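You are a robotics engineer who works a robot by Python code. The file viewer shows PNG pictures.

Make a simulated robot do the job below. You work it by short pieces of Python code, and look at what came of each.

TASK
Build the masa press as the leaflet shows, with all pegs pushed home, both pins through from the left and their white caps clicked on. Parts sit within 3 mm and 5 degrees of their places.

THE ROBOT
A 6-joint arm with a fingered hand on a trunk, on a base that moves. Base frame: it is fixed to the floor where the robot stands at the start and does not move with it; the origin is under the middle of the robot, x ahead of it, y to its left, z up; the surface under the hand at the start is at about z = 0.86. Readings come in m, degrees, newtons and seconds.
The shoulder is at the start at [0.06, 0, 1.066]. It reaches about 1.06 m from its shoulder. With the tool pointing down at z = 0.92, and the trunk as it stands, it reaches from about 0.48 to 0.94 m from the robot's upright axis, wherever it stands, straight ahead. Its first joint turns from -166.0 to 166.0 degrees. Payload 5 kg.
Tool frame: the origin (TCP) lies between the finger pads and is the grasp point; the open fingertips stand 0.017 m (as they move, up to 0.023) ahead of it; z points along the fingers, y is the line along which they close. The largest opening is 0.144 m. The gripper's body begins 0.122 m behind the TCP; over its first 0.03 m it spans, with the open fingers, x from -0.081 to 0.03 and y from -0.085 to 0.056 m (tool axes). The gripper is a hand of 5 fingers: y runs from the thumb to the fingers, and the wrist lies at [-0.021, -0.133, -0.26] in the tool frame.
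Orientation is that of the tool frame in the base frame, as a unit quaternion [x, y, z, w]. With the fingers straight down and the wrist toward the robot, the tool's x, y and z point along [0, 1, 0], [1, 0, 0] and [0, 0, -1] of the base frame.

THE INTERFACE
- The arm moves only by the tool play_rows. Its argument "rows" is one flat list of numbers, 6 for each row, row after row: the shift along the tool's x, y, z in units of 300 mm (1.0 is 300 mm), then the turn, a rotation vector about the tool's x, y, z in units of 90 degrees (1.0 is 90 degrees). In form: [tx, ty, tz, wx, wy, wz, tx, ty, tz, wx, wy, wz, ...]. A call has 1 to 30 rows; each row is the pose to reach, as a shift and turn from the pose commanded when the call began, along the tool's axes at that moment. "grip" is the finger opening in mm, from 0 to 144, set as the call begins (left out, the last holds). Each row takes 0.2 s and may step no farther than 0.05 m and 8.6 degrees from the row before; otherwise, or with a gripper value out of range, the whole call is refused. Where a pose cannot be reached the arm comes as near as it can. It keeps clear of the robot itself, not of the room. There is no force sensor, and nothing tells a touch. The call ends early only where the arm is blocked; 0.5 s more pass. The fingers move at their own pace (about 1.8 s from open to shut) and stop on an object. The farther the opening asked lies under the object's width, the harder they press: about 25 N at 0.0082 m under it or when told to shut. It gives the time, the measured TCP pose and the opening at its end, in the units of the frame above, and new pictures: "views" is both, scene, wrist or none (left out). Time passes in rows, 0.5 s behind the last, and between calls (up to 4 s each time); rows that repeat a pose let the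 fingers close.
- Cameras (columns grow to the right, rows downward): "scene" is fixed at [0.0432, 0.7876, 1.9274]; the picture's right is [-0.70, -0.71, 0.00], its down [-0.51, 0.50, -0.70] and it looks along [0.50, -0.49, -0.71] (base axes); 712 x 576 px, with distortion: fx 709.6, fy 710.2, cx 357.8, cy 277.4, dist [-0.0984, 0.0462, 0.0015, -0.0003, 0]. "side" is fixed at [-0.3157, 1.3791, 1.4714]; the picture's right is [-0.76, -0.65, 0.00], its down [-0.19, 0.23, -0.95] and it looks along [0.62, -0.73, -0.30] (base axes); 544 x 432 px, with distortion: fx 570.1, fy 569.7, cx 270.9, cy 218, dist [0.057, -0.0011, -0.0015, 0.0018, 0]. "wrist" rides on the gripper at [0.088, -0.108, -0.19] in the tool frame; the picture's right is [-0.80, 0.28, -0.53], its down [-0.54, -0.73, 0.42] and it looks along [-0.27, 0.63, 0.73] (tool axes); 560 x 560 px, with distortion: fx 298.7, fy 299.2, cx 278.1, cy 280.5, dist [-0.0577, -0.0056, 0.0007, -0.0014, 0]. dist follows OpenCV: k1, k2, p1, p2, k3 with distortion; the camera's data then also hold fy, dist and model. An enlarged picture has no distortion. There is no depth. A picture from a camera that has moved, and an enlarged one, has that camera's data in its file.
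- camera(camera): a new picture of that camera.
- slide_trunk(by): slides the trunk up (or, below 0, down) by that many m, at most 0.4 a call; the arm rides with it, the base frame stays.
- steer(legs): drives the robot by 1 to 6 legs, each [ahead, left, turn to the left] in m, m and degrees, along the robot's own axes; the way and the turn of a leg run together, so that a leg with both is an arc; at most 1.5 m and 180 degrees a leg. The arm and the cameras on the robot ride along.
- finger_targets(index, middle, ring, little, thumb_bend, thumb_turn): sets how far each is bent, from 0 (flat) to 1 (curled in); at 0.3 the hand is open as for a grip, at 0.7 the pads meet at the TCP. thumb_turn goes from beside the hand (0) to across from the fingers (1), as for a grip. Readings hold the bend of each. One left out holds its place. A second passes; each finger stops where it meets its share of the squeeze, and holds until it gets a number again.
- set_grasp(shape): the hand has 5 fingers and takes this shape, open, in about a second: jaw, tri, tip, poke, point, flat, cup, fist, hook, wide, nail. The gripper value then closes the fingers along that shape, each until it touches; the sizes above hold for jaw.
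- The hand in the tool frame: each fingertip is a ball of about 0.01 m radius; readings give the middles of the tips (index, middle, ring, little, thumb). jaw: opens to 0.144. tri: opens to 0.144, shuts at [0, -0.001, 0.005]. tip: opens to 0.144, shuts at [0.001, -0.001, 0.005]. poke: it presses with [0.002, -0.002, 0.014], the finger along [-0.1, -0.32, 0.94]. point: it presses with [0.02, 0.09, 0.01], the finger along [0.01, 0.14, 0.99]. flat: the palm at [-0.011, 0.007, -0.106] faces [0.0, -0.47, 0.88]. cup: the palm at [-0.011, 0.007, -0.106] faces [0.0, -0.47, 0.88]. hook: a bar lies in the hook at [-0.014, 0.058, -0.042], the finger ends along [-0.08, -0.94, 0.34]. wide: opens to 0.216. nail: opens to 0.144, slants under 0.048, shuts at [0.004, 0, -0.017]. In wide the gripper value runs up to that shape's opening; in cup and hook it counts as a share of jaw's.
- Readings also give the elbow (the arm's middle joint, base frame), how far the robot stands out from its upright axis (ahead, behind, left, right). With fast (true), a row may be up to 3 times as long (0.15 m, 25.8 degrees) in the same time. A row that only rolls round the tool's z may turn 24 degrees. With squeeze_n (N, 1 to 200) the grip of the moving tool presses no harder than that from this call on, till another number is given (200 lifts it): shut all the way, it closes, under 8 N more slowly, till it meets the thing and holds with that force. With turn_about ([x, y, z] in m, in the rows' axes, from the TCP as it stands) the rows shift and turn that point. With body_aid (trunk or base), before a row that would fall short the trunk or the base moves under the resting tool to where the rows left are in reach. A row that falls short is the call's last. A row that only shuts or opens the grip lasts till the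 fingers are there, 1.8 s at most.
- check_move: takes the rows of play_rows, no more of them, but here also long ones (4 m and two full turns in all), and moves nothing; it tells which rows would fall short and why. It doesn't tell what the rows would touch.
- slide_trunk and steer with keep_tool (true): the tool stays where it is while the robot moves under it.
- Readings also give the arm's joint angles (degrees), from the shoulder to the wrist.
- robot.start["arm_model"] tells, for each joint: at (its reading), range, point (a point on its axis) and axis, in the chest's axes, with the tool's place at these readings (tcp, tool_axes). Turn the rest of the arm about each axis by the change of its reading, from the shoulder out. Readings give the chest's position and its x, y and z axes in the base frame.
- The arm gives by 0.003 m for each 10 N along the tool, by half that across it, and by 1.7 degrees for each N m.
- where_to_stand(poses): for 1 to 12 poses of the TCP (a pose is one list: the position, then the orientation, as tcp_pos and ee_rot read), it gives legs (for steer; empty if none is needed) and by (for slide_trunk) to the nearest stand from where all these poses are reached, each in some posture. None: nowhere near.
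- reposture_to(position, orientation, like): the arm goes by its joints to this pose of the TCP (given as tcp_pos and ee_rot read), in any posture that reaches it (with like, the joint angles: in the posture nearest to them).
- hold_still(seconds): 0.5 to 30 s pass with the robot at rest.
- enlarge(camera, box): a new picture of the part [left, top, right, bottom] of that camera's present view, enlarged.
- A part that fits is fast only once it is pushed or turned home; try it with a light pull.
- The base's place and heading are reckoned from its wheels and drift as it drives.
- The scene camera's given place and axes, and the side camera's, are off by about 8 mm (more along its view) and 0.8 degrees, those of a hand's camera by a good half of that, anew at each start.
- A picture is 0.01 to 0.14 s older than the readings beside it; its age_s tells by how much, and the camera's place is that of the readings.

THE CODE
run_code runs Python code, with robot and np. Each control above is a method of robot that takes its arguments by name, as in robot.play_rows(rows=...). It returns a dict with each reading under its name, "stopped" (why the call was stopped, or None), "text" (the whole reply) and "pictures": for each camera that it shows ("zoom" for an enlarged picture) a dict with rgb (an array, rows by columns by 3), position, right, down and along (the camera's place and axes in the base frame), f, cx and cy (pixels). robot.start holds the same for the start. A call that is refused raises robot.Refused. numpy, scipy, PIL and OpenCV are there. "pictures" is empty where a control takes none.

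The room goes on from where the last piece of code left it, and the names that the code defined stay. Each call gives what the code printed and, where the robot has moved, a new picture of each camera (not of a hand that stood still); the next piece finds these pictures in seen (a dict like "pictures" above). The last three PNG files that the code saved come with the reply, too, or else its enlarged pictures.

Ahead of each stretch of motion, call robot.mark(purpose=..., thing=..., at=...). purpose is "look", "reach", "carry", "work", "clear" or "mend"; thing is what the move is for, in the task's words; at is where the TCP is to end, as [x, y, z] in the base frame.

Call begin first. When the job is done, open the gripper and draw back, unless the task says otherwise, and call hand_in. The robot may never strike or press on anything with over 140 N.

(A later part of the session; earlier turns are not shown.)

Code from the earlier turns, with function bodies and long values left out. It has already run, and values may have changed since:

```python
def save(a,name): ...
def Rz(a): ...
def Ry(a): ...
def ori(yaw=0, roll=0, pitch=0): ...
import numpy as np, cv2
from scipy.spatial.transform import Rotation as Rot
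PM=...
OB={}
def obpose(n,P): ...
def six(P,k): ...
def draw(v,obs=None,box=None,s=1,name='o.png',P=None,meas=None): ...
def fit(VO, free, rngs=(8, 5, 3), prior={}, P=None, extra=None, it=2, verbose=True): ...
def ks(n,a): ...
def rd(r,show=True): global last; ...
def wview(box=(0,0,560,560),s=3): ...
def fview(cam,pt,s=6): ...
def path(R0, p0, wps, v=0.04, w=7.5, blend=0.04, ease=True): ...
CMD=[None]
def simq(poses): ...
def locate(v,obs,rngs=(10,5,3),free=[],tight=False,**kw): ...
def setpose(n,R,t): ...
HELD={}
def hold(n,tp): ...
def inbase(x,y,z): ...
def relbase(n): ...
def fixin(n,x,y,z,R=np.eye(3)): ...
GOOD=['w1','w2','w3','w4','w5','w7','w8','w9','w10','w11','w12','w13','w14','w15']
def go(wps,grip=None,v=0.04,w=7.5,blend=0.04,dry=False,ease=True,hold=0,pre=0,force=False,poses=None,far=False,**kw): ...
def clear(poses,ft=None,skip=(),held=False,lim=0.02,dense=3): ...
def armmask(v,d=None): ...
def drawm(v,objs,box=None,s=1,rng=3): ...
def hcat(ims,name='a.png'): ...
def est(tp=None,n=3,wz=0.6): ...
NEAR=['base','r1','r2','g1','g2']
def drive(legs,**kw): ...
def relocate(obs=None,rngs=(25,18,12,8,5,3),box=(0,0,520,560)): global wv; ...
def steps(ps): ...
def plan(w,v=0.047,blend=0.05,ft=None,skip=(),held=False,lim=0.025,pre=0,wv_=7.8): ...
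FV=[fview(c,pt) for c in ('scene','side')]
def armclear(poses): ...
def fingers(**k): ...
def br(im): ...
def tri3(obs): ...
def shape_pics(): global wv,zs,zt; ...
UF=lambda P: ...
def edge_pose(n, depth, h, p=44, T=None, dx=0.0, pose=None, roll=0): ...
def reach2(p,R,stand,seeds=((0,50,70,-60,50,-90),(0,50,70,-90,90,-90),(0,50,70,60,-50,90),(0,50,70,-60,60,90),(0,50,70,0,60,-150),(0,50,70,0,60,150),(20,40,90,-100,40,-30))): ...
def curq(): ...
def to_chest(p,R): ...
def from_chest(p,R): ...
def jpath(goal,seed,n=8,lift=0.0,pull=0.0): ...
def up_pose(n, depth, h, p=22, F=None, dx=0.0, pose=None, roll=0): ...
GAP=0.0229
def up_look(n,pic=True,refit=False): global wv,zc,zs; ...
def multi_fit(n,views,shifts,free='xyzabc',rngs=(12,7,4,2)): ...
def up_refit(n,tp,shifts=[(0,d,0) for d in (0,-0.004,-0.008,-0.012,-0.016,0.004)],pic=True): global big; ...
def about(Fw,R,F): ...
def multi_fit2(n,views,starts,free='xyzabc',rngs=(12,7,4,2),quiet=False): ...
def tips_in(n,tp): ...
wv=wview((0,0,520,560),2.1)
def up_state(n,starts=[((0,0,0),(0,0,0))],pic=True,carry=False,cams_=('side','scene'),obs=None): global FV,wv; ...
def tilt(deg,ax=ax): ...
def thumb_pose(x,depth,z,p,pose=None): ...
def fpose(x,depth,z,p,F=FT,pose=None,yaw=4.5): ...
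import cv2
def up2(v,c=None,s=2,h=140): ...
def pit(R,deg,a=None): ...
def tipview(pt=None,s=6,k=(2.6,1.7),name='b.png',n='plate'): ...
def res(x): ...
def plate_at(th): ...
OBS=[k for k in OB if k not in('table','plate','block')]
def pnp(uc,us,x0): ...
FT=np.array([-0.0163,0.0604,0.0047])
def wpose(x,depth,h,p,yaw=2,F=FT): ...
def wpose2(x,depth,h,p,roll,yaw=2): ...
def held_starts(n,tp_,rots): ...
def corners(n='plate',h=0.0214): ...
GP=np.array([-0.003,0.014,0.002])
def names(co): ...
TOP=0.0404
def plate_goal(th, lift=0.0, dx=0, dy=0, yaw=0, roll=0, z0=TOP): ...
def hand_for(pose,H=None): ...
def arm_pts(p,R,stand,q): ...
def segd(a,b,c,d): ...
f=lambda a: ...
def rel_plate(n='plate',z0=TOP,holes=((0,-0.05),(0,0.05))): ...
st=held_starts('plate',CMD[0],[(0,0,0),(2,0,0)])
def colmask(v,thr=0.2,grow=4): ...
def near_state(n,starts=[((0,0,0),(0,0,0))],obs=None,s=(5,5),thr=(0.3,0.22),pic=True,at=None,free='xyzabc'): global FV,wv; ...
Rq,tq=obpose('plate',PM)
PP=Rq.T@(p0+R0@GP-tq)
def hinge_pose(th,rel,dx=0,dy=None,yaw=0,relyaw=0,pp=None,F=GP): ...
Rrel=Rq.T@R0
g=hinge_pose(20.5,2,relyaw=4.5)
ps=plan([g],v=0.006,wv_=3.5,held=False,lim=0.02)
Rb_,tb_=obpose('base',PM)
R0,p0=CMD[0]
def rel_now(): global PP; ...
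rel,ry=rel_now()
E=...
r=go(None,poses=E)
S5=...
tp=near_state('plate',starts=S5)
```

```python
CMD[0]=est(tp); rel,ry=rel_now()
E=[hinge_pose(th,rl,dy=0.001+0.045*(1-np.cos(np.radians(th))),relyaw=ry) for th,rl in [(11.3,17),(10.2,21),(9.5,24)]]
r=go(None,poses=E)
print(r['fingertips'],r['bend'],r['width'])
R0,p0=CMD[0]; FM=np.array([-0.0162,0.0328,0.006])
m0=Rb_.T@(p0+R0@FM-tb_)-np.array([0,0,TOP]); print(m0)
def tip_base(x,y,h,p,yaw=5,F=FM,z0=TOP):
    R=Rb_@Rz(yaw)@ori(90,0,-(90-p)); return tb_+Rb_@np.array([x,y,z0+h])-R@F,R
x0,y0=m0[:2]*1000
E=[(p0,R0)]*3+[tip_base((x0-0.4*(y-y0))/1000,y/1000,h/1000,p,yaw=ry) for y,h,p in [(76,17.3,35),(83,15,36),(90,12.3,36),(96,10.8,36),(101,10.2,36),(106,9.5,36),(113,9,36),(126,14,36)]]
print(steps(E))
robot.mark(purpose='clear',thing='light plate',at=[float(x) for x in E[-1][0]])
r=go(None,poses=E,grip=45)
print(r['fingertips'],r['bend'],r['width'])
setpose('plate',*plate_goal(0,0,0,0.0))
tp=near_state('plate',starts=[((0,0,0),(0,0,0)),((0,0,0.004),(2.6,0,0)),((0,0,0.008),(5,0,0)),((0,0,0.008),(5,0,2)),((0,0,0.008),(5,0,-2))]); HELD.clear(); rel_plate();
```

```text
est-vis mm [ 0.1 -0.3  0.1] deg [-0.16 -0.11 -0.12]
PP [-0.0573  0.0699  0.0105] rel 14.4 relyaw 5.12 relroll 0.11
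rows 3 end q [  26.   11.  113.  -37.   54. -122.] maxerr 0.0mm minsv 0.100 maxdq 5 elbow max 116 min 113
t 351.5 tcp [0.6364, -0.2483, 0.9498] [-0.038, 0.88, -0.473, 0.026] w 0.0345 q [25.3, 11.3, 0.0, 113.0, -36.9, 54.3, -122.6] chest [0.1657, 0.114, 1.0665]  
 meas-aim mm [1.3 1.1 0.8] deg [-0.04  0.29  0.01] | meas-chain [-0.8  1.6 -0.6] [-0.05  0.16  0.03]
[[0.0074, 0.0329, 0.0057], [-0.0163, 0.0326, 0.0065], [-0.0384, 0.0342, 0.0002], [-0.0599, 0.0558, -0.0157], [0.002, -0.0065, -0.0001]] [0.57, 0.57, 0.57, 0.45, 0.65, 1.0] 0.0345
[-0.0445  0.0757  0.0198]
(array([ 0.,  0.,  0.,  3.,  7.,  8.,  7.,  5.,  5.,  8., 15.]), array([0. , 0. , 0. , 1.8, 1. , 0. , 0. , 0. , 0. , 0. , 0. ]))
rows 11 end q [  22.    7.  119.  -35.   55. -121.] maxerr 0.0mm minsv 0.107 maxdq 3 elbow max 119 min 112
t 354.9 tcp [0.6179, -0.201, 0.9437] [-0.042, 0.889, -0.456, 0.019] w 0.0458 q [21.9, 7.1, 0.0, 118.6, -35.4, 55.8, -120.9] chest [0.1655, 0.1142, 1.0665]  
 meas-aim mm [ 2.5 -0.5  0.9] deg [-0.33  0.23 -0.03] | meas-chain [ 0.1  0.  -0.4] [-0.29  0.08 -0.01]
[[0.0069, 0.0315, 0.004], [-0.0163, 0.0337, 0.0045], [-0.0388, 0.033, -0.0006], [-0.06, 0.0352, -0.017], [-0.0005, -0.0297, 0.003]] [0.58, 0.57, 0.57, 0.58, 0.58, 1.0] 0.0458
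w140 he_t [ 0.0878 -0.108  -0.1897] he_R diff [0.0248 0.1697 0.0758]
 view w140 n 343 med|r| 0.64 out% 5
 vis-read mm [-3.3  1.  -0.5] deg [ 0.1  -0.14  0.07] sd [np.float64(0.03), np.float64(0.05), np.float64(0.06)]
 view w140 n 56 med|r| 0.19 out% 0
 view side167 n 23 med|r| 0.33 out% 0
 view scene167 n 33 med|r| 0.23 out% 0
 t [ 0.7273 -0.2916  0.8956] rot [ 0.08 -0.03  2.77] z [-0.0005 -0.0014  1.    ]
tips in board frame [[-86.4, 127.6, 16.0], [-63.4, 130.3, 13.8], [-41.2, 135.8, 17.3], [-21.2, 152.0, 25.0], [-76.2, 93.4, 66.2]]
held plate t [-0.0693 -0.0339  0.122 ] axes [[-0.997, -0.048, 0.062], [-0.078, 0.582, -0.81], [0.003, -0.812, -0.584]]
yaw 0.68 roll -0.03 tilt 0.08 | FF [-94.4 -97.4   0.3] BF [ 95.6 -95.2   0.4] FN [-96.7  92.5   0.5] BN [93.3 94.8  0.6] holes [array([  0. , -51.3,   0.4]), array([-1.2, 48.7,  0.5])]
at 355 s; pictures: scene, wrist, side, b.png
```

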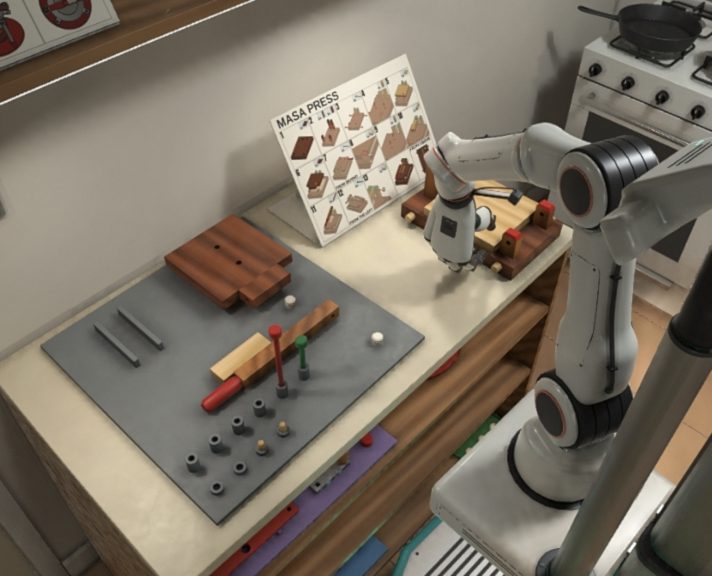

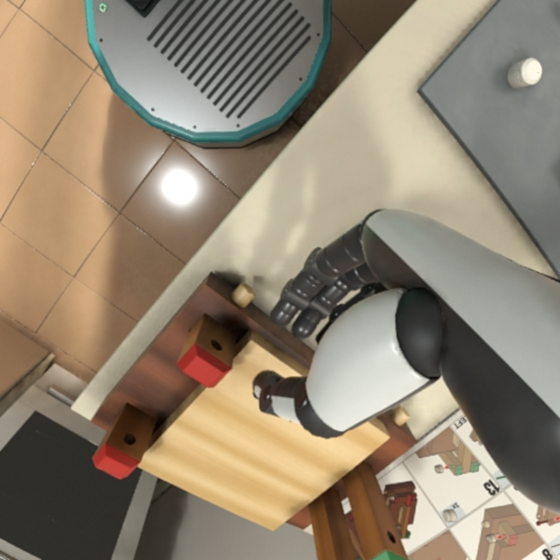

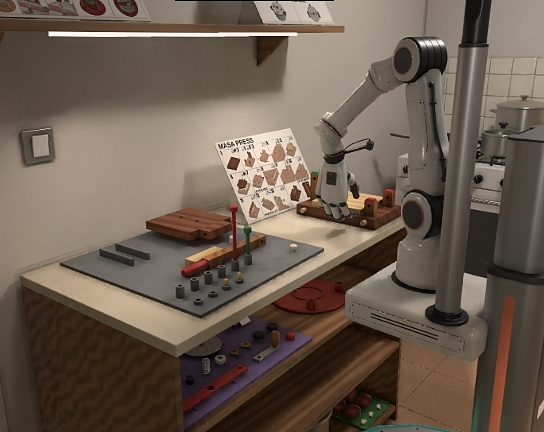

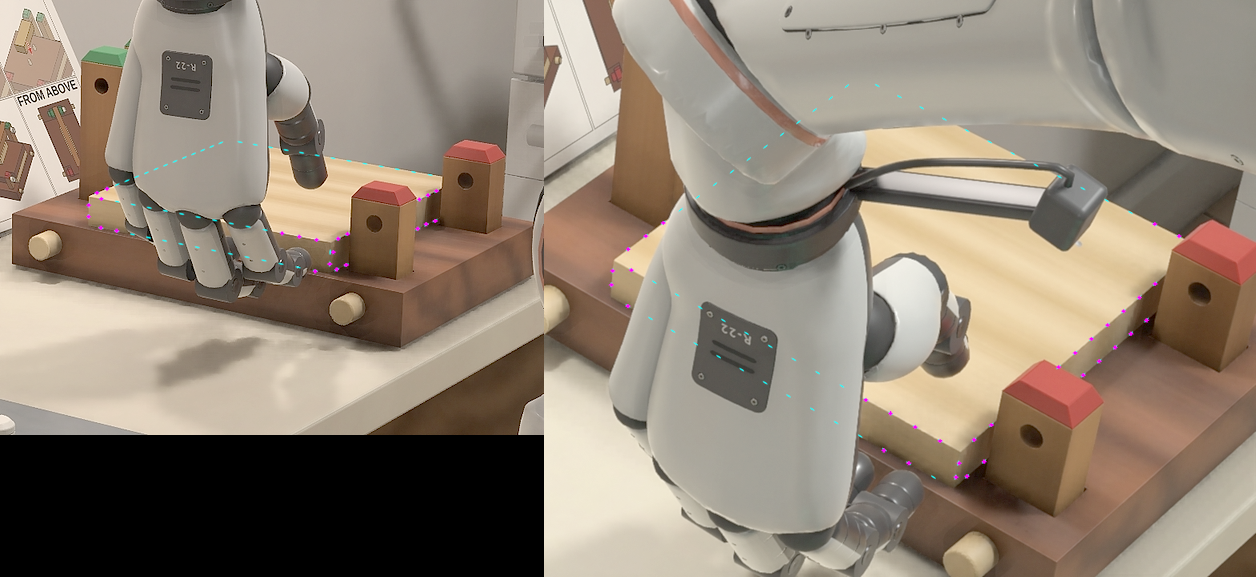

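```python
CMD[0]=est(tp); R0,p0=CMD[0]
PT=0.0214
def tb(x,y,h,p=42): return tip_base(x,y,h,p,yaw=3,F=FT)
w=[(p0+np.array([0.003,0.0,0.03]),R0),tb(-0.03,0.115,PT+0.03,39),tb(0.0,0.05,PT+0.022)]
ps=path(R0,p0,w,0.035,7.5,0.015)
ps+=[tb(0,0.05,PT+h) for h in (0.012,0.0045,0.0045,0.016)]+[tb(0,y,PT+0.022) for y in (0.025,-0.012,-0.042)]+[tb(0,-0.05,PT+h) for h in (0.013,0.0045,0.0045)]
ftJ=[[0.0088,0.0604,0.005],[-0.0163,0.0604,0.0047],[-0.039,0.06,0],[-0.0595,0.0615,-0.0177],[0,-0.061,0.004]]
print(steps(ps),simq(ps)[0],clear(ps,ft=ftJ,lim=0.02),armclear(ps))
robot.mark(purpose='work',thing='light plate',at=[float(x) for x in ps[-1][0]])
r=go(None,poses=ps,grip=100,squeeze_n=200)
print(r['fingertips'],r['bend'],r['width'])
```

```text
est-vis mm [ 0.7 -0.2  0. ] deg [0.14 0.02 0.02]
(array([14., 26., 34., 33., 30., 14., 10.,  7.,  0., 11., 26., 37., 30., 12.,  8.,  0.]), array([0. , 1. , 2.4, 1.5, 1.2, 0.6, 0. , 0. , 0. , 0. , 0. , 0. , 0. , 0. , 0. , 0. ])) rows 16 end q [  39.   32.   77.  -30.   75. -151.] maxerr 0.0mm minsv 0.091 maxdq 8 elbow max 118 min 77 [(-7.1, 'plate', 'indextip', 7), (3.0, 'd1', 'middletip', 14), (3.2, 'd2', 'middletip', 7), (14.8, 'base', 'indextip', 7)] {}
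rows 16 end q [  39.   32.   77.  -30.   75. -151.] maxerr 0.0mm minsv 0.091 maxdq 8 elbow max 118 min 77
t 358.6 tcp [0.6822, -0.3974, 0.9763] [-0.026, 0.917, -0.397, 0.011] w 0.0956 q [39.0, 32.7, 0.0, 75.3, -29.5, 77.1, -153.2] chest [0.1666, 0.1141, 1.0658]  
 meas-aim mm [1.  0.8 3.6] deg [1.17 0.14 0.05] | meas-chain [-1.2  1.4  3.1] [0.98 0.08 0.1 ]
[[0.0087, 0.0558, 0.006], [-0.0153, 0.0559, 0.0049], [-0.039, 0.0612, 0.0006], [-0.0616, 0.0615, -0.0174], [0.0005, -0.0616, 0.0045]] [0.44, 0.44, 0.42, 0.43, 0.43, 0.99] 0.0956
at 359 s; pictures: scene, wrist, side
```

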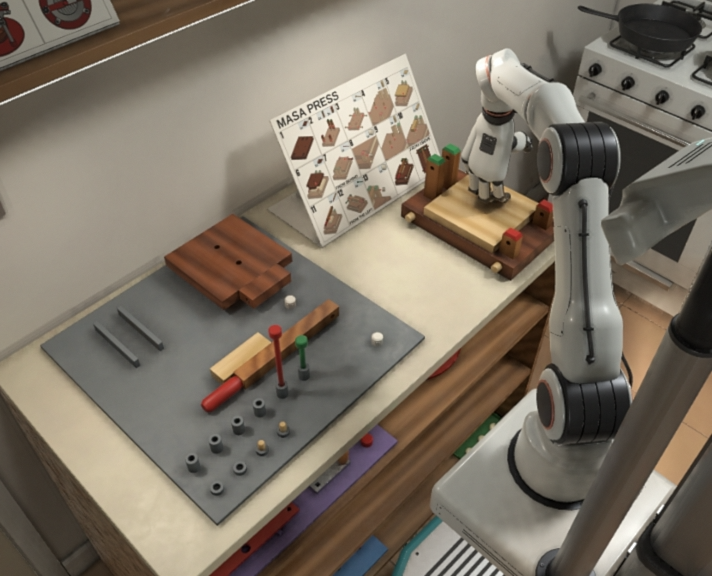

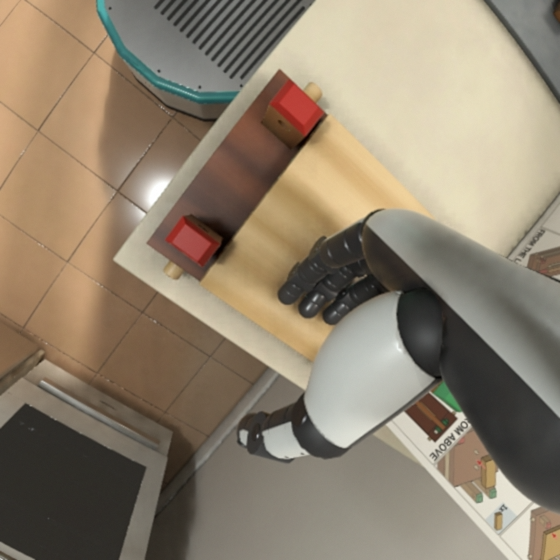

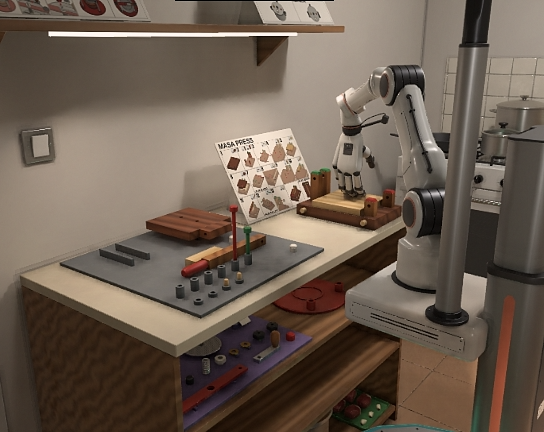

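```python
R0,p0=CMD[0]
def tip_w(P,p,yaw=3,F=FT): R=Rz(yaw)@ori(90,0,-(90-p)); return np.array(P)-R@F,R
w=[(p0+np.array([0,0.005,0.045]),R0),tip_w([0.745,-0.17,1.0],38),tip_w([0.835,-0.01,0.99],34)]
ps=plan(w,v=0.047,blend=0.03,lim=0.05); print(armclear(ps))
robot.mark(purpose='clear',thing='light plate',at=[float(x) for x in ps[-1][0]])
r=go(None,poses=ps)
print({k:round(PM[k]*1000,2) for k in PM if '.' not in k and np.isscalar(PM[k])})
```

```text
n 11 maxstep 43.0 1.1 | rows 11 end q [   1.   25.   80.  -46.   89. -115.] maxerr 0.0mm minsv 0.091 maxdq 5 elbow max 90 min 76
  [(12.3, 'plate', 'ringtip', 0), (23.2, 'd1', 'middletip', 0), (34.1, 'base', 'ringtip', 0), (38.4, 'g1', 'littletip', 3), (46.0, 'g2', 'littletip', 1)]
{'shelf': (0.047, 10)}
rows 11 end q [   1.   25.   80.  -46.   89. -115.] maxerr 0.0mm minsv 0.091 maxdq 5 elbow max 90 min 76
t 361.3 tcp [0.7998, -0.0631, 1.0449] [-0.01, 0.883, -0.469, 0.002] w 0.0985 q [1.2, 25.3, 0.0, 79.5, -45.9, 89.3, -115.6] chest [0.167, 0.1142, 1.0647]  
 meas-aim mm [ 3.9  1.1 -1.5] deg [0.03 0.35 0.03] | meas-chain [ 1.3  1.6 -1.9] [-0.14  0.27  0.08]
{'tz': np.float64(854.71), 'mh': np.float64(10.22), 'bL': np.float64(309.98), 'bW': np.float64(199.93), 'bH': np.float64(40.43), 'pkx': np.float64(37.02), 'pky': np.float64(24.84), 'rx': np.float64(-120.08), 'ry': np.float64(65.22), 'gx': np.float64(120.2), 'gy': np.float64(28.18), 'dy': np.float64(50.1), 'dr': np.float64(6.28), 'sz': np.float64(25.78), 'sr': np.float64(5.6), 'plL': np.float64(190.1), 'plW': np.float64(190.04), 'plH': np.float64(21.41), 'ldL': np.float64(190.04), 'ldW': np.float64(189.8), 'ldH': np.float64(25.44), 'tbL': np.float64(41.08), 'tbW': np.float64(103.95), 'lh1': np.float64(35.12), 'lh2': np.float64(-34.98), 'lpx': np.float64(-120.26), 'lpz': np.float64(12.78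), 'kL': np.float64(119.79), 'kW': np.float64(39.69), 'kH': np.float64(23.88), 'vL': np.float64(250.21), 'vW': np.float64(29.58), 'vH': np.float64(27.92), 'vpx': np.float64(19.53), 'vhL': 80.0, 'vhr': np.float64(13.47), 'poX': np.float64(35.45), 'poY': np.float64(23.65), 'gH': np.float64(132.84), 'rH': np.float64(80.67), 'capH': np.float64(7.97), 'capI': np.float64(5.51), 'h0': np.float64(15.64), 'gh1': np.float64(116.75), 'rh1': np.float64(65.71), 'por': np.float64(5.59), 'mL': np.float64(539.71), 'mW': np.float64(530.53), 'tL': 610.0, 'tW': np.float64(1140.45), 'tT': np.float64(30.0), 'pgL': np.float64(90.09), 'pgHr': np.float64(8.95), 'pgHh': np.float64(16.12), 'pgr': np.float64(4.98), 'rpL': 180.0, 'gpL': 105.0, 'pnHr': np.float64(10.83), 'pnHh': np.float64(13.08), 'pnr': np.float64(4.82), 'dwL': 26.0, 'dwr': np.float64(5.98), 'cpr': np.float64(10.88), 'cpH': np.float64(19.65), 'ch': np.float64(0.24), 'sockH': np.float64(29.9), 'sockr': np.float64(10.64), 'dsockH': np.float64(9.73), 'dsockr': np.float64(11.18), 'dch': np.float64(1.23), 'cch': np.float64(2.63), 'pgc': 1.0, 'pnc': 1.0, 'fW': np.float64(420.72), 'fH': np.float64(300.9), 'rpoX': np.float64(35.69), 'rpoY': np.float64(23.51), 'rcIx': np.float64(5.99), 'rcIy': np.float64(3.06), 'rcH': np.float64(7.84), 'rpkx': np.float64(37.41), 'rpky': np.float64(25.59), 'tipc': 1.2}
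at 361 s; pictures: scene, wrist, side
```

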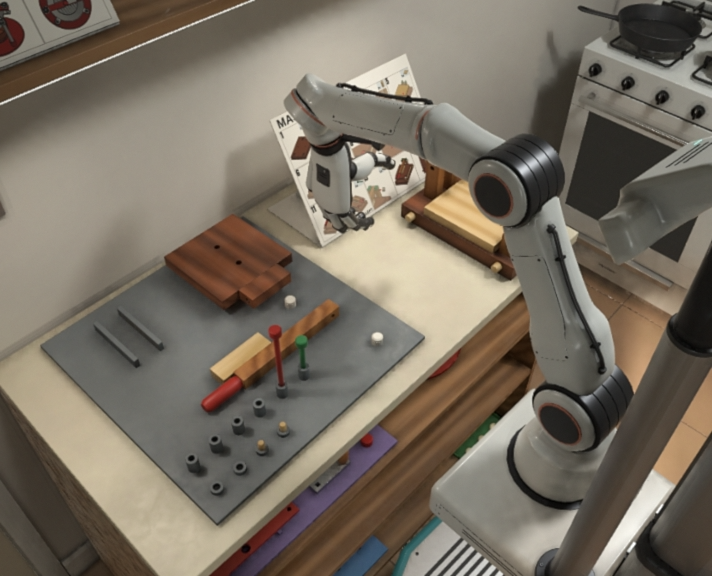

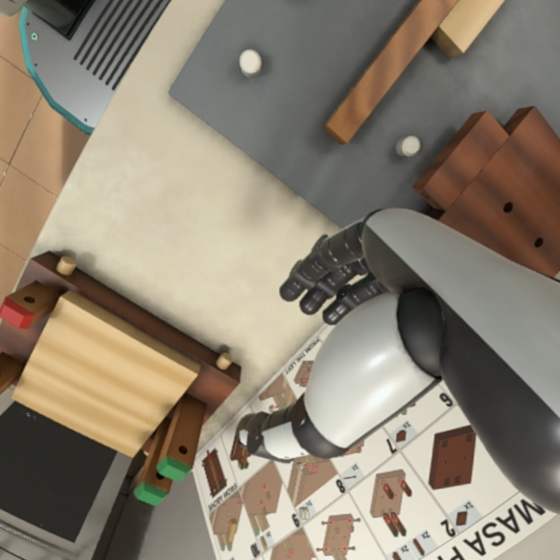

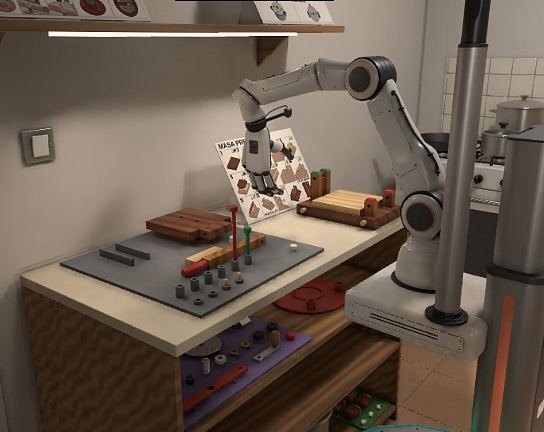

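```python
print(NEAR,{n_:OB[n_]['frame'] for n_ in ('r1','r2','d1','peg1','plate','lid')})
wv=wview((0,0,520,560),2.1); tp=locate(wv,[k for k in OBS if k not in NEAR]+['block']); GOOD.append(wv['id'])
FV=[fview(c,inbase(0,0,0.04),5) for c in ('side','scene')]
for v,t_ in zip(FV,(0.3,0.22)): v.update(rd=last); v['mask']=np.zeros(v['rgb'].shape[:2],np.uint8); armmask(v)
o=six(PM,'base').copy()
ob=['base','r1','r2','g1','g2']
fit([(v,ob) for v in FV]+[(wv,ob+['lid','lever','mat','cap1','cap2'])],ks('base','xyc')+ks(wv['id'],'xyzabc'),rngs=(7,4,3)); print((six(PM,'base')-o)*1000)
fit([(v,['plate']) for v in FV+[wv]],ks('plate','xyzabc'),rngs=(5,3,2)); rel_plate()
for n_ in ('r1','r2','g1','g2','peg1','peg2','peg3','peg4'): print(n_,relbase(n_))
hcat([br(draw(v,ob+['plate','peg1','peg2','peg3','peg4'],name=None)) for v in FV],'b.png')
```

```text
['base', 'r1', 'r2', 'g1', 'g2'] {'r1': 'base', 'r2': 'base', 'd1': 'base', 'peg1': 'base', 'plate': None, 'lid': None}
w141 he_t [ 0.0885 -0.1084 -0.1898] he_R diff [ 0.0517  0.2081 -0.0002]
 view w141 n 302 med|r| 0.43 out% 2
 vis-read mm [-3.3  2.1  0.1] deg [-0.1   0.06  0.02] sd [np.float64(0.08), np.float64(0.09), np.float64(0.07)]
 view side169 n 239 med|r| 0.27 out% 2
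 view scene169 n 25 med|r| 0.15 out% 0
 view w141 n 476 med|r| 0.4 out% 3
[-0.0818  0.3301  0.      0.      0.      0.698 ]
 view side169 n 69 med|r| 0.2 out% 0
 view scene169 n 25 med|r| 0.25 out% 0
 view w141 n 72 med|r| 0.19 out% 0
yaw 0.61 roll -0.00 tilt -0.02 | FF [-94.6 -97.4   0.7] BF [ 95.4 -95.4   0.7] FN [-96.6  92.6   0.7] BN [93.4 94.6  0.7] holes [array([ -0.1, -51.4,   0.7]), array([-1.1, 48.6,  0.7])]
r1 (array([[ 1., -0.,  0.],
       [-0.,  1.,  0.],
       [ 0.,  0.,  1.]]), array([-0.1201, -0.0651,  0.01  ]))
r2 (array([[ 1., -0.,  0.],
       [-0.,  1.,  0.],
       [ 0.,  0.,  1.]]), array([-0.1201,  0.065 ,  0.01  ]))
g1 (array([[ 1., -0.,  0.],
       [-0.,  1.,  0.],
       [ 0.,  0.,  1.]]), array([0.1202, 0.028 , 0.01  ]))
g2 (array([[ 1., -0.,  0.],
       [-0.,  1.,  0.],
       [ 0.,  0.,  1.]]), array([ 0.1202, -0.0281,  0.01  ]))
peg1 (array([[ 1., -0., -0.],
       [-0.,  0.,  1.],
       [ 0., -1.,  0.]]), array([0.121 , 0.116 , 0.0248]))
peg2 (array([[ 1., -0., -0.],
       [-0.,  0.,  1.],
       [ 0., -1.,  0.]]), array([-0.1194,  0.1162,  0.0247]))
peg3 (array([[ 1., -0.,  0.],
       [-0.,  0., -1.],
       [ 0.,  1.,  0.]]), array([ 0.1202, -0.1161,  0.0252]))
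peg4 (array([[ 1., -0.,  0.],
       [-0.,  0., -1.],
       [ 0.,  1.,  0.]]), array([-0.1201, -0.1162,  0.0252]))
at 361 s; pictures: b.png
```

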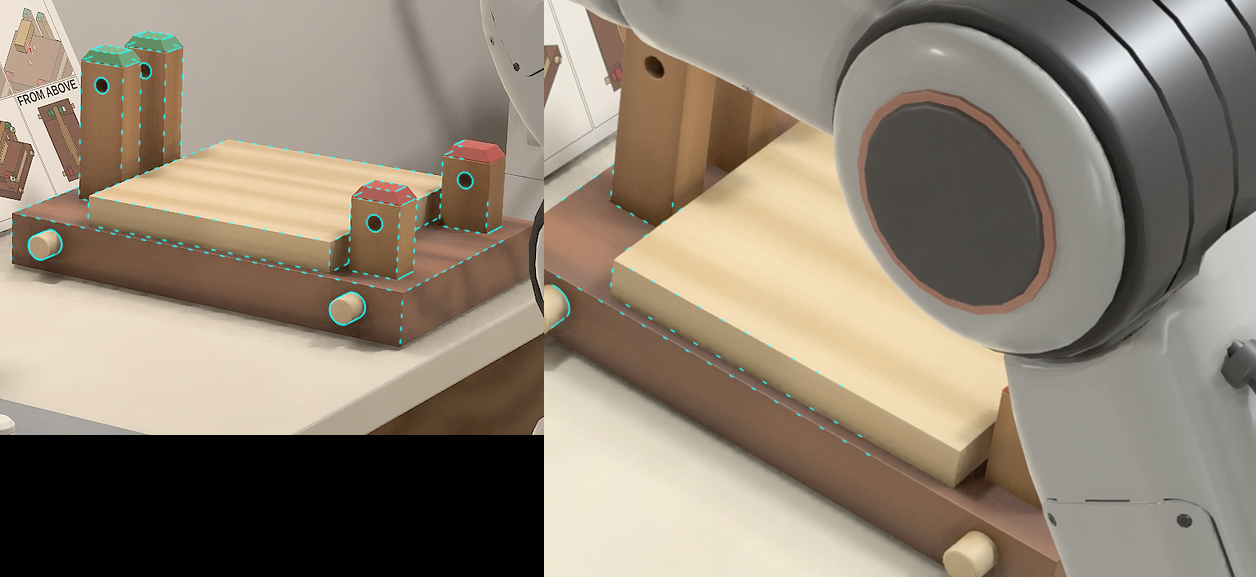

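```python
R_,t_=relbase('plate'); fixin('plate',t_[0],t_[1],t_[2],Rz(np.degrees(np.arctan2(R_[1,0],R_[0,0])))); print(obpose('plate',PM)[1])
if 'plate' not in NEAR: NEAR.append('plate')
for n_,y_ in (('d1',-0.0508),('d2',0.0494)): PM[n_+'.y']=y_
OBS=[k for k in OB if k not in('table','d1','d2')]
HELD.clear()
robot.mark(purpose='reach',thing='dark lid',at=[0.97,0.27,0.95])
r=drive([[0.008,0.36,0.0]])
tp=relocate(obs=OBS); print(tp[1])
save(br(draw(wv,OBS,name=None)),'a.png')
```

```text
[ 0.7272 -0.2913  0.8958]
t 363.9 tcp [0.8155, 0.3, 1.0459] [-0.008, 0.883, -0.468, 0.001] w 0.0985 q [1.3, 25.3, 0.0, 79.4, -45.7, 89.2, -115.7] chest [0.1829, 0.4802, 1.066]  
[0.1825, 0.4812, -2.3]
w142 he_t [ 0.0874 -0.1069 -0.1898] he_R diff [-0.0168  0.1257  0.0346]
 view w142 n 901 med|r| 0.42 out% 6
 vis-read mm [ 1.9  4.7 -0.8] deg [-0.02 -0.03  0.33]
he [ 5.4 -3.1 -5.5] [-0.44  0.63 -0.4 ] rms mm [0.69 0.87 0.64] deg [0.08 0.09 0.08]
s5 [19.2  0.6 -4.4] [0.03 0.01 1.92]
s6 [25.4  0.7 -4.2] [-0.02  0.02  2.24]
[0.8297 0.3285 1.0414]
at 364 s; pictures: scene, wrist, side, a.png
```

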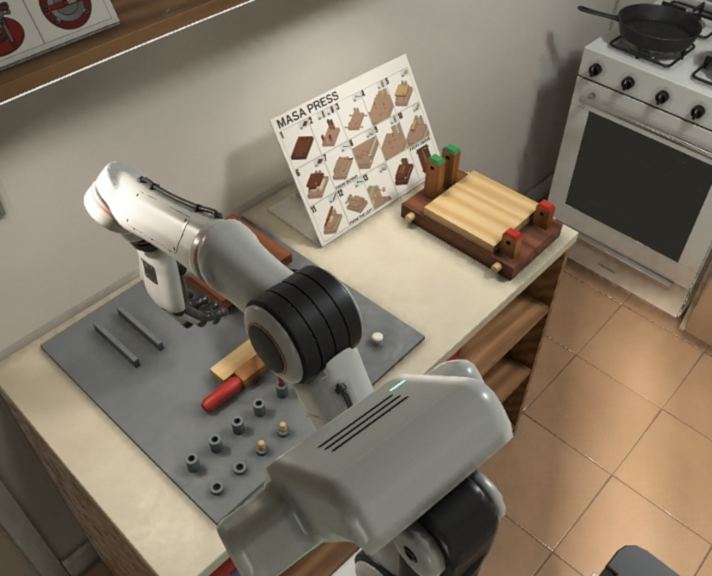

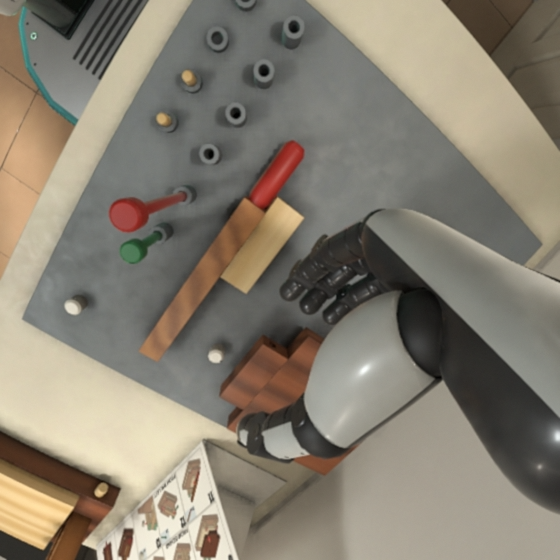

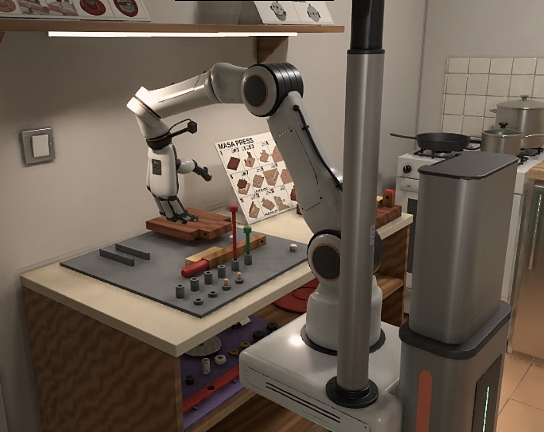

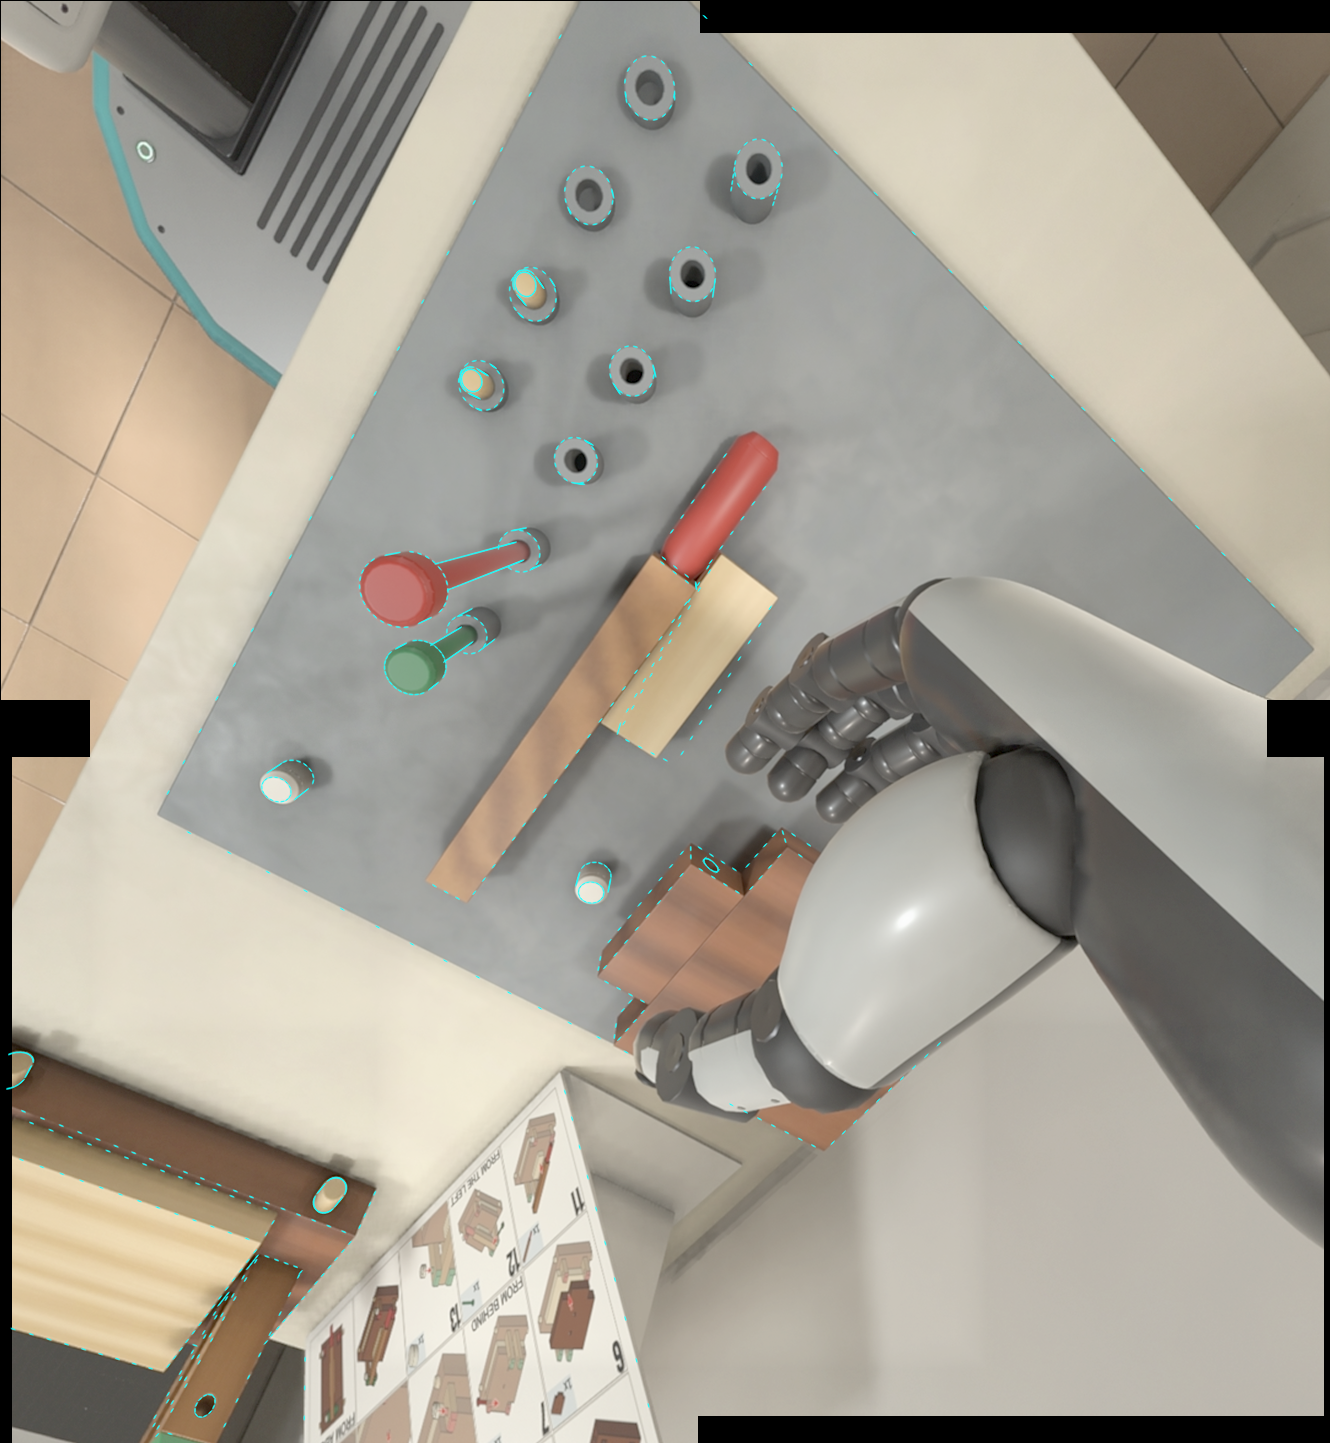

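```python
big=fview('side',np.array([0.80,0.35,0.88]),5); big.update(rd=last)
setpose('block',Rz(93),np.array([0.7885,0.3535,0.8649]))
multi_fit2('block',[wv,big],[((dx,dy,0),(0,0,0)) for dx in(-0.003,0,0.003) for dy in (-0.003,0.003)],free='xyc')
PL=obpose('lid',PM); print(PL)
r=fingers(index=0.405,little=0.35)
CMD[0]=est(tp); R0,p0=CMD[0]
def lpose(x,d,h,p,yaw=3,F=FT): return fpose(x/1000,d/1000,h/1000-GAP,p,F=F,pose=PL,yaw=yaw)
w=[lpose(-30,-30,85,36),lpose(-12,-20,45,36),lpose(-12,-17,19,36)]
ps=plan(w,v=0.04,blend=0.02,lim=0.03); print(armclear(ps))
r=go(None,poses=ps)
print(r['fingertips'],r['bend'])
tp=up_state('lid',obs=[k for k in OBS if k!='lid']); HELD.clear()
```

```text
view w142 n 28 med|r| 0.29 out% 0
 view side170 n 23 med|r| 0.28 out% 0
 t [0.7895 0.3528 0.8649] rot [ 0.    0.   93.38] z [0. 0. 1.]
(array([[ 0.9987, -0.0516,  0.    ],
       [ 0.0516,  0.9987,  0.    ],
       [ 0.    ,  0.    ,  1.    ]]), array([1.0049, 0.2163, 0.8877]))
t 365.2 tcp [0.8155, 0.2999, 1.0459] [-0.008, 0.883, -0.468, 0.001] w 0.1107 q [1.3, 25.3, 0.0, 79.4, -45.7, 89.2, -115.7] chest [0.183, 0.4802, 1.066]  
[[0.0085, 0.0644, 0.005], [-0.0156, 0.0615, 0.005], [-0.039, 0.0612, 0.0006], [-0.0605, 0.0704, -0.0209], [0.0005, -0.0616, 0.0045]] [0.4, 0.42, 0.42, 0.37, 0.43, 0.99] 0.1107
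 est-vis mm [-0. -0.  0.] deg [-0.    0.01 -0.  ]
n 7 maxstep 37.0 0.5 | rows 7 end q [   4.   60.   36.  -47.   98. -125.] maxerr 0.0mm minsv 0.036 maxdq 13 elbow max 76 min 34
  [(4.7, 'mat', 'indextip', 6), (7.1, 'lid', 'middletip', 6), (14.9, 'table', 'indextip', 6)]
{'shelf': (0.013, 2)}
rows 7 end q [   4.   60.   36.  -47.   98. -125.] maxerr 0.0mm minsv 0.036 maxdq 13 elbow max 76 min 34
t 367.1 tcp [0.9571, 0.2608, 0.9388] [-0.005, 0.891, -0.454, 0.001] w 0.1107 q [4.3, 59.8, 0.0, 36.8, -46.9, 97.9, -124.8] chest [0.1835, 0.482, 1.0654]  
 meas-aim mm [ 0.2 -0.2 -1.1] deg [-0.03  0.17 -0.2 ] | meas-chain [ 0.3  0.  -1. ] [-0.02  0.1  -0.13]
[[0.0085, 0.0644, 0.005], [-0.0156, 0.0615, 0.005], [-0.039, 0.0612, 0.0006], [-0.0597, 0.0698, -0.0219], [0.0005, -0.0616, 0.0045]] [0.4, 0.42, 0.42, 0.37, 0.43, 0.99]
w143 he_t [ 0.0884 -0.1073 -0.19  ] he_R diff [-0.0509  0.069   0.0532]
 view w143 n 249 med|r| 0.47 out% 3
 vis-read mm [ 0.5 -0.1  0.8] deg [-0.   -0.09  0.02] sd [np.float64(0.05), np.float64(0.07), np.float64(0.09)]
 view w143 n 98 med|r| 0.48 out% 0
 view side172 n 121 med|r| 0.15 out% 0
 view scene172 n 38 med|r| 0.75 out% 0
 t [1.0053 0.216  0.8878] rot [ 0.03 -0.07  2.93] z [-0.0013 -0.0006  1.    ]
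tips in board frame [[-36.6, 114.1, -7.8], [-12.5, 112.3, -5.5], [11.0, 115.7, -2.7], [31.7, 138.9, 3.5], [-28.4, 40.5, 94.5]]
held lid t [-0.0283 -0.0089  0.0927] axes [[-1.0, -0.001, -0.003], [0.002, 0.587, -0.81], [0.003, -0.81, -0.587]]
at 367 s; pictures: scene, wrist, side, b.png
```

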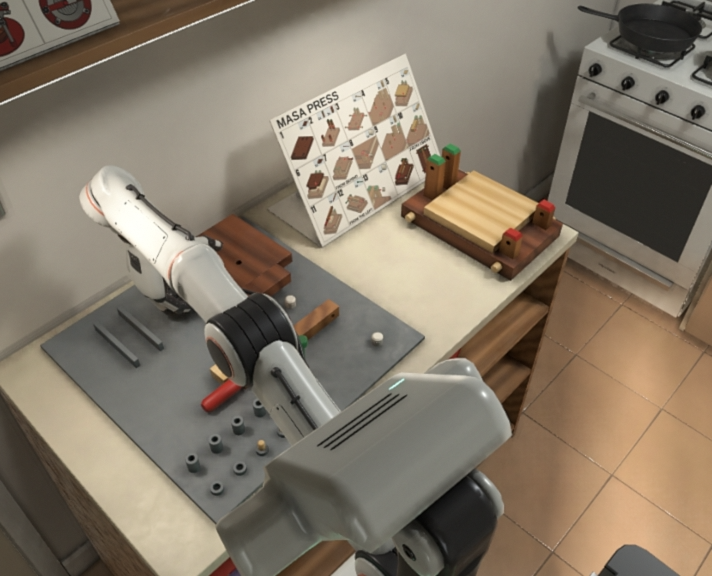

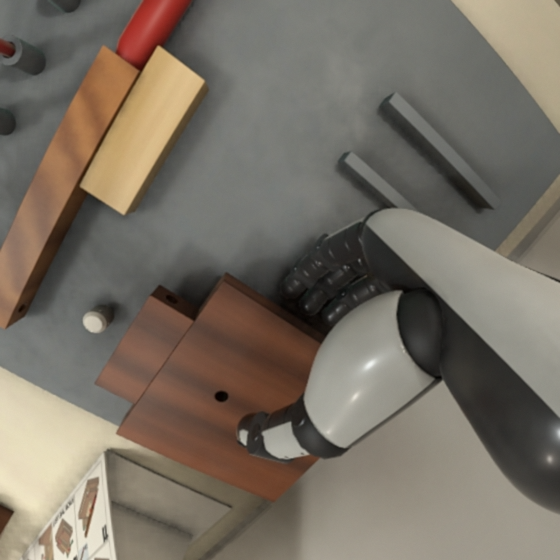

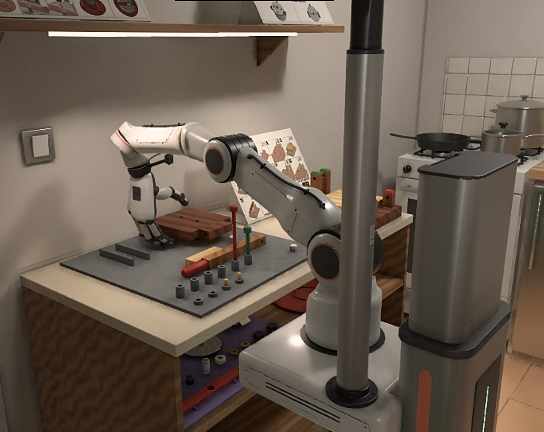

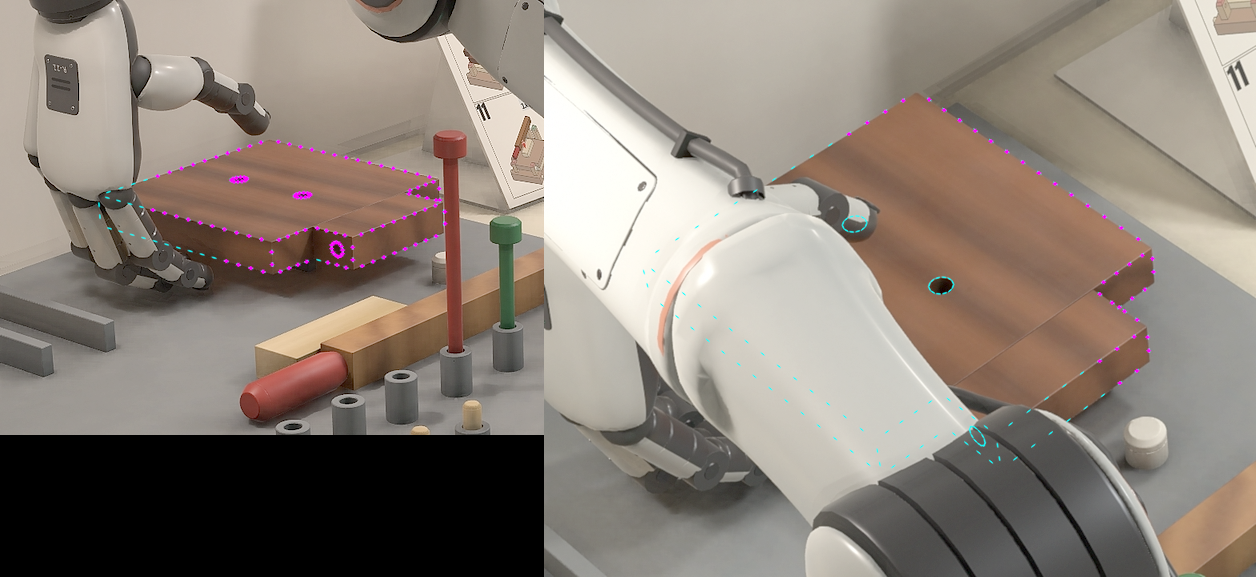

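```python
CMD[0]=est(tp); R0,p0=CMD[0]
FL=np.array([-0.0156,0.0615,0.005]); PL=obpose('lid',PM); PL=(Rz(2.95),PL[1])
def lpose(x,d,h,p,roll=0,yaw=3,F=FL):
    p_,R=fpose(x/1000,d/1000,h/1000-GAP,p,F=F,pose=PL,yaw=yaw); P=p_+R@F; R=Rz(yaw)@Ry(roll)@Rz(-yaw)@R; return P-R@F,R
seq=[(-14,14.2,36,2.5),(-7,12.8,36,5),(2,12.8,36,5),(6,15.3,31.5,4.5),(10,18.3,26,4),(16,20.6,21,3.2),(25,21.6,19,2.5),(35,22.4,17,2.5),(42,23.0,16,2.5),(46,23.3,15.5,2.5)]
E=[lpose(-12,d,h,p,ro) for d,h,p,ro in seq]
print(steps(E),simq(E)[0],armclear(E))
r=go(None,poses=E)
print(r['fingertips'],r['bend'])
st=[((0,dy,0.002),(a,0,c)) for dy,a,c in [(0,6,0),(-0.008,6,0),(-0.014,7,0),(-0.014,7,3),(-0.014,7,-3),(-0.02,7,0),(-0.027,8,0)]]
tp=up_state('lid',starts=st,obs=[k for k in OBS if k!='lid']); HELD.clear()
```

```text
est-vis mm [-0.2  0.   0.1] deg [ 0.   -0.    0.03]
(array([5., 7., 9., 5., 6., 4., 7., 8., 6., 3.]), array([2.4, 2.5, 0. , 4.5, 5.5, 5.1, 2.1, 2. , 1. , 0.5])) rows 10 end q [   1.   64.   36.  -68.   98. -119.] maxerr 12.0mm minsv 0.002 maxdq 15 elbow max 36 min 21 {}
rows 10 end q [   1.   64.   36.  -68.   98. -119.] maxerr 12.0mm minsv 0.002 maxdq 15 elbow max 36 min 21
Traceback (most recent call last):
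  File "code226", line 9, in <module>
    r=go(None,poses=E)
  File "code34", line 14, in go
    if e>3 and not force: raise RuntimeError('out of reach')
                          ^^^^^^^^^^^^^^^^^^^^^^^^^^^^^^^^^^
RuntimeError: out of reach
at 367 s; pictures: none, as the robot has not moved
```

```python
seq=[(-14,14.4,36),(-7,13.0,36),(2,13.0,36),(6,15.4,31.5),(10,18.4,26),(16,20.6,21),(25,21.6,19),(35,22.4,17),(42,23.0,16),(46,23.3,15.5)]
E=[lpose(-12,d,h,p,0,yaw=4) for d,h,p in seq]
print(steps(E),simq(E)[0],armclear(E))
if simq(E)[1]<0.3:
    r=fingers(index=0.412,ring=0.40)
    r=go(None,poses=E)
    print(r['fingertips'],r['bend'])
    st=[((0,dy,0.002),(a,0,c)) for dy,a,c in [(0,6,0),(-0.008,6,0),(-0.014,7,0),(-0.014,7,3),(-0.014,7,-3),(-0.02,7,0),(-0.027,8,0)]]
    tp=up_state('lid',starts=st,obs=[k for k in OBS if k!='lid']); HELD.clear()
```

```text
(array([5., 7., 9., 5., 6., 4., 7., 8., 6., 3.]), array([1.2, 0. , 0. , 4.5, 5.5, 5. , 2. , 2. , 1. , 0.5])) rows 10 end q [   1.   59.   45.  -65.   90. -112.] maxerr 0.0mm minsv 0.038 maxdq 5 elbow max 45 min 35 {}
t 368.0 tcp [0.9568, 0.2615, 0.9404] [-0.006, 0.892, -0.452, 0.004] w 0.109 q [4.3, 59.7, 0.0, 36.9, -46.6, 97.7, -124.9] chest [0.1835, 0.4819, 1.0654]  
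[[0.0078, 0.0624, 0.005], [-0.0156, 0.0615, 0.005], [-0.0384, 0.0646, 0.0003], [-0.0597, 0.0698, -0.0219], [0.0005, -0.0616, 0.0045]] [0.41, 0.42, 0.4, 0.37, 0.43, 0.99] 0.109
rows 10 end q [   1.   59.   45.  -65.   90. -112.] maxerr 0.0mm minsv 0.038 maxdq 5 elbow max 45 min 35
t 370.5 tcp [0.959, 0.218, 0.9539] [-0.015, 0.797, -0.604, 0.01] w 0.1098 q [1.2, 58.6, 0.0, 45.7, -65.2, 89.8, -112.0] chest [0.1836, 0.482, 1.0653]  
 meas-aim mm [0.2 0.5 0.7] deg [0.16 0.15 0.3 ] | meas-chain [0.8 0.1 0.5] [0.06 0.12 0.14]
[[0.0083, 0.0633, 0.0052], [-0.0156, 0.0615, 0.005], [-0.039, 0.0651, -0.0011], [-0.0603, 0.071, -0.0217], [0.0005, -0.0616, 0.0045]] [0.4, 0.42, 0.4, 0.37, 0.43, 0.99]
w144 he_t [ 0.0888 -0.1071 -0.1895] he_R diff [0.159  0.1772 0.0547]
 view w144 n 358 med|r| 0.46 out% 5
 vis-read mm [ 0.4 -0.8 -0. ] deg [-0.09 -0.06 -0.05] sd [np.float64(0.05), np.float64(0.05), np.float64(0.13)]
 view w144 n 73 med|r| 0.63 out% 1
 view side174 n 109 med|r| 0.18 out% 0
 view scene174 n 72 med|r| 0.54 out% 0
 t [1.0083 0.1941 0.8891] rot [7.26 0.09 4.34] z [ 0.0064 -0.1262  0.992 ]
tips in board frame [[-35.5, 70.6, -10.9], [-11.6, 70.5, -9.2], [11.8, 77.0, -12.0], [33.1, 98.2, -15.0], [-27.2, 53.2, 112.7]]
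held lid t [-0.0273  0.0421  0.0734] axes [[-1.0, -0.004, -0.003], [0.002, 0.145, -0.989], [0.004, -0.989, -0.145]]
at 370 s; pictures: scene, wrist, side, b.png
```

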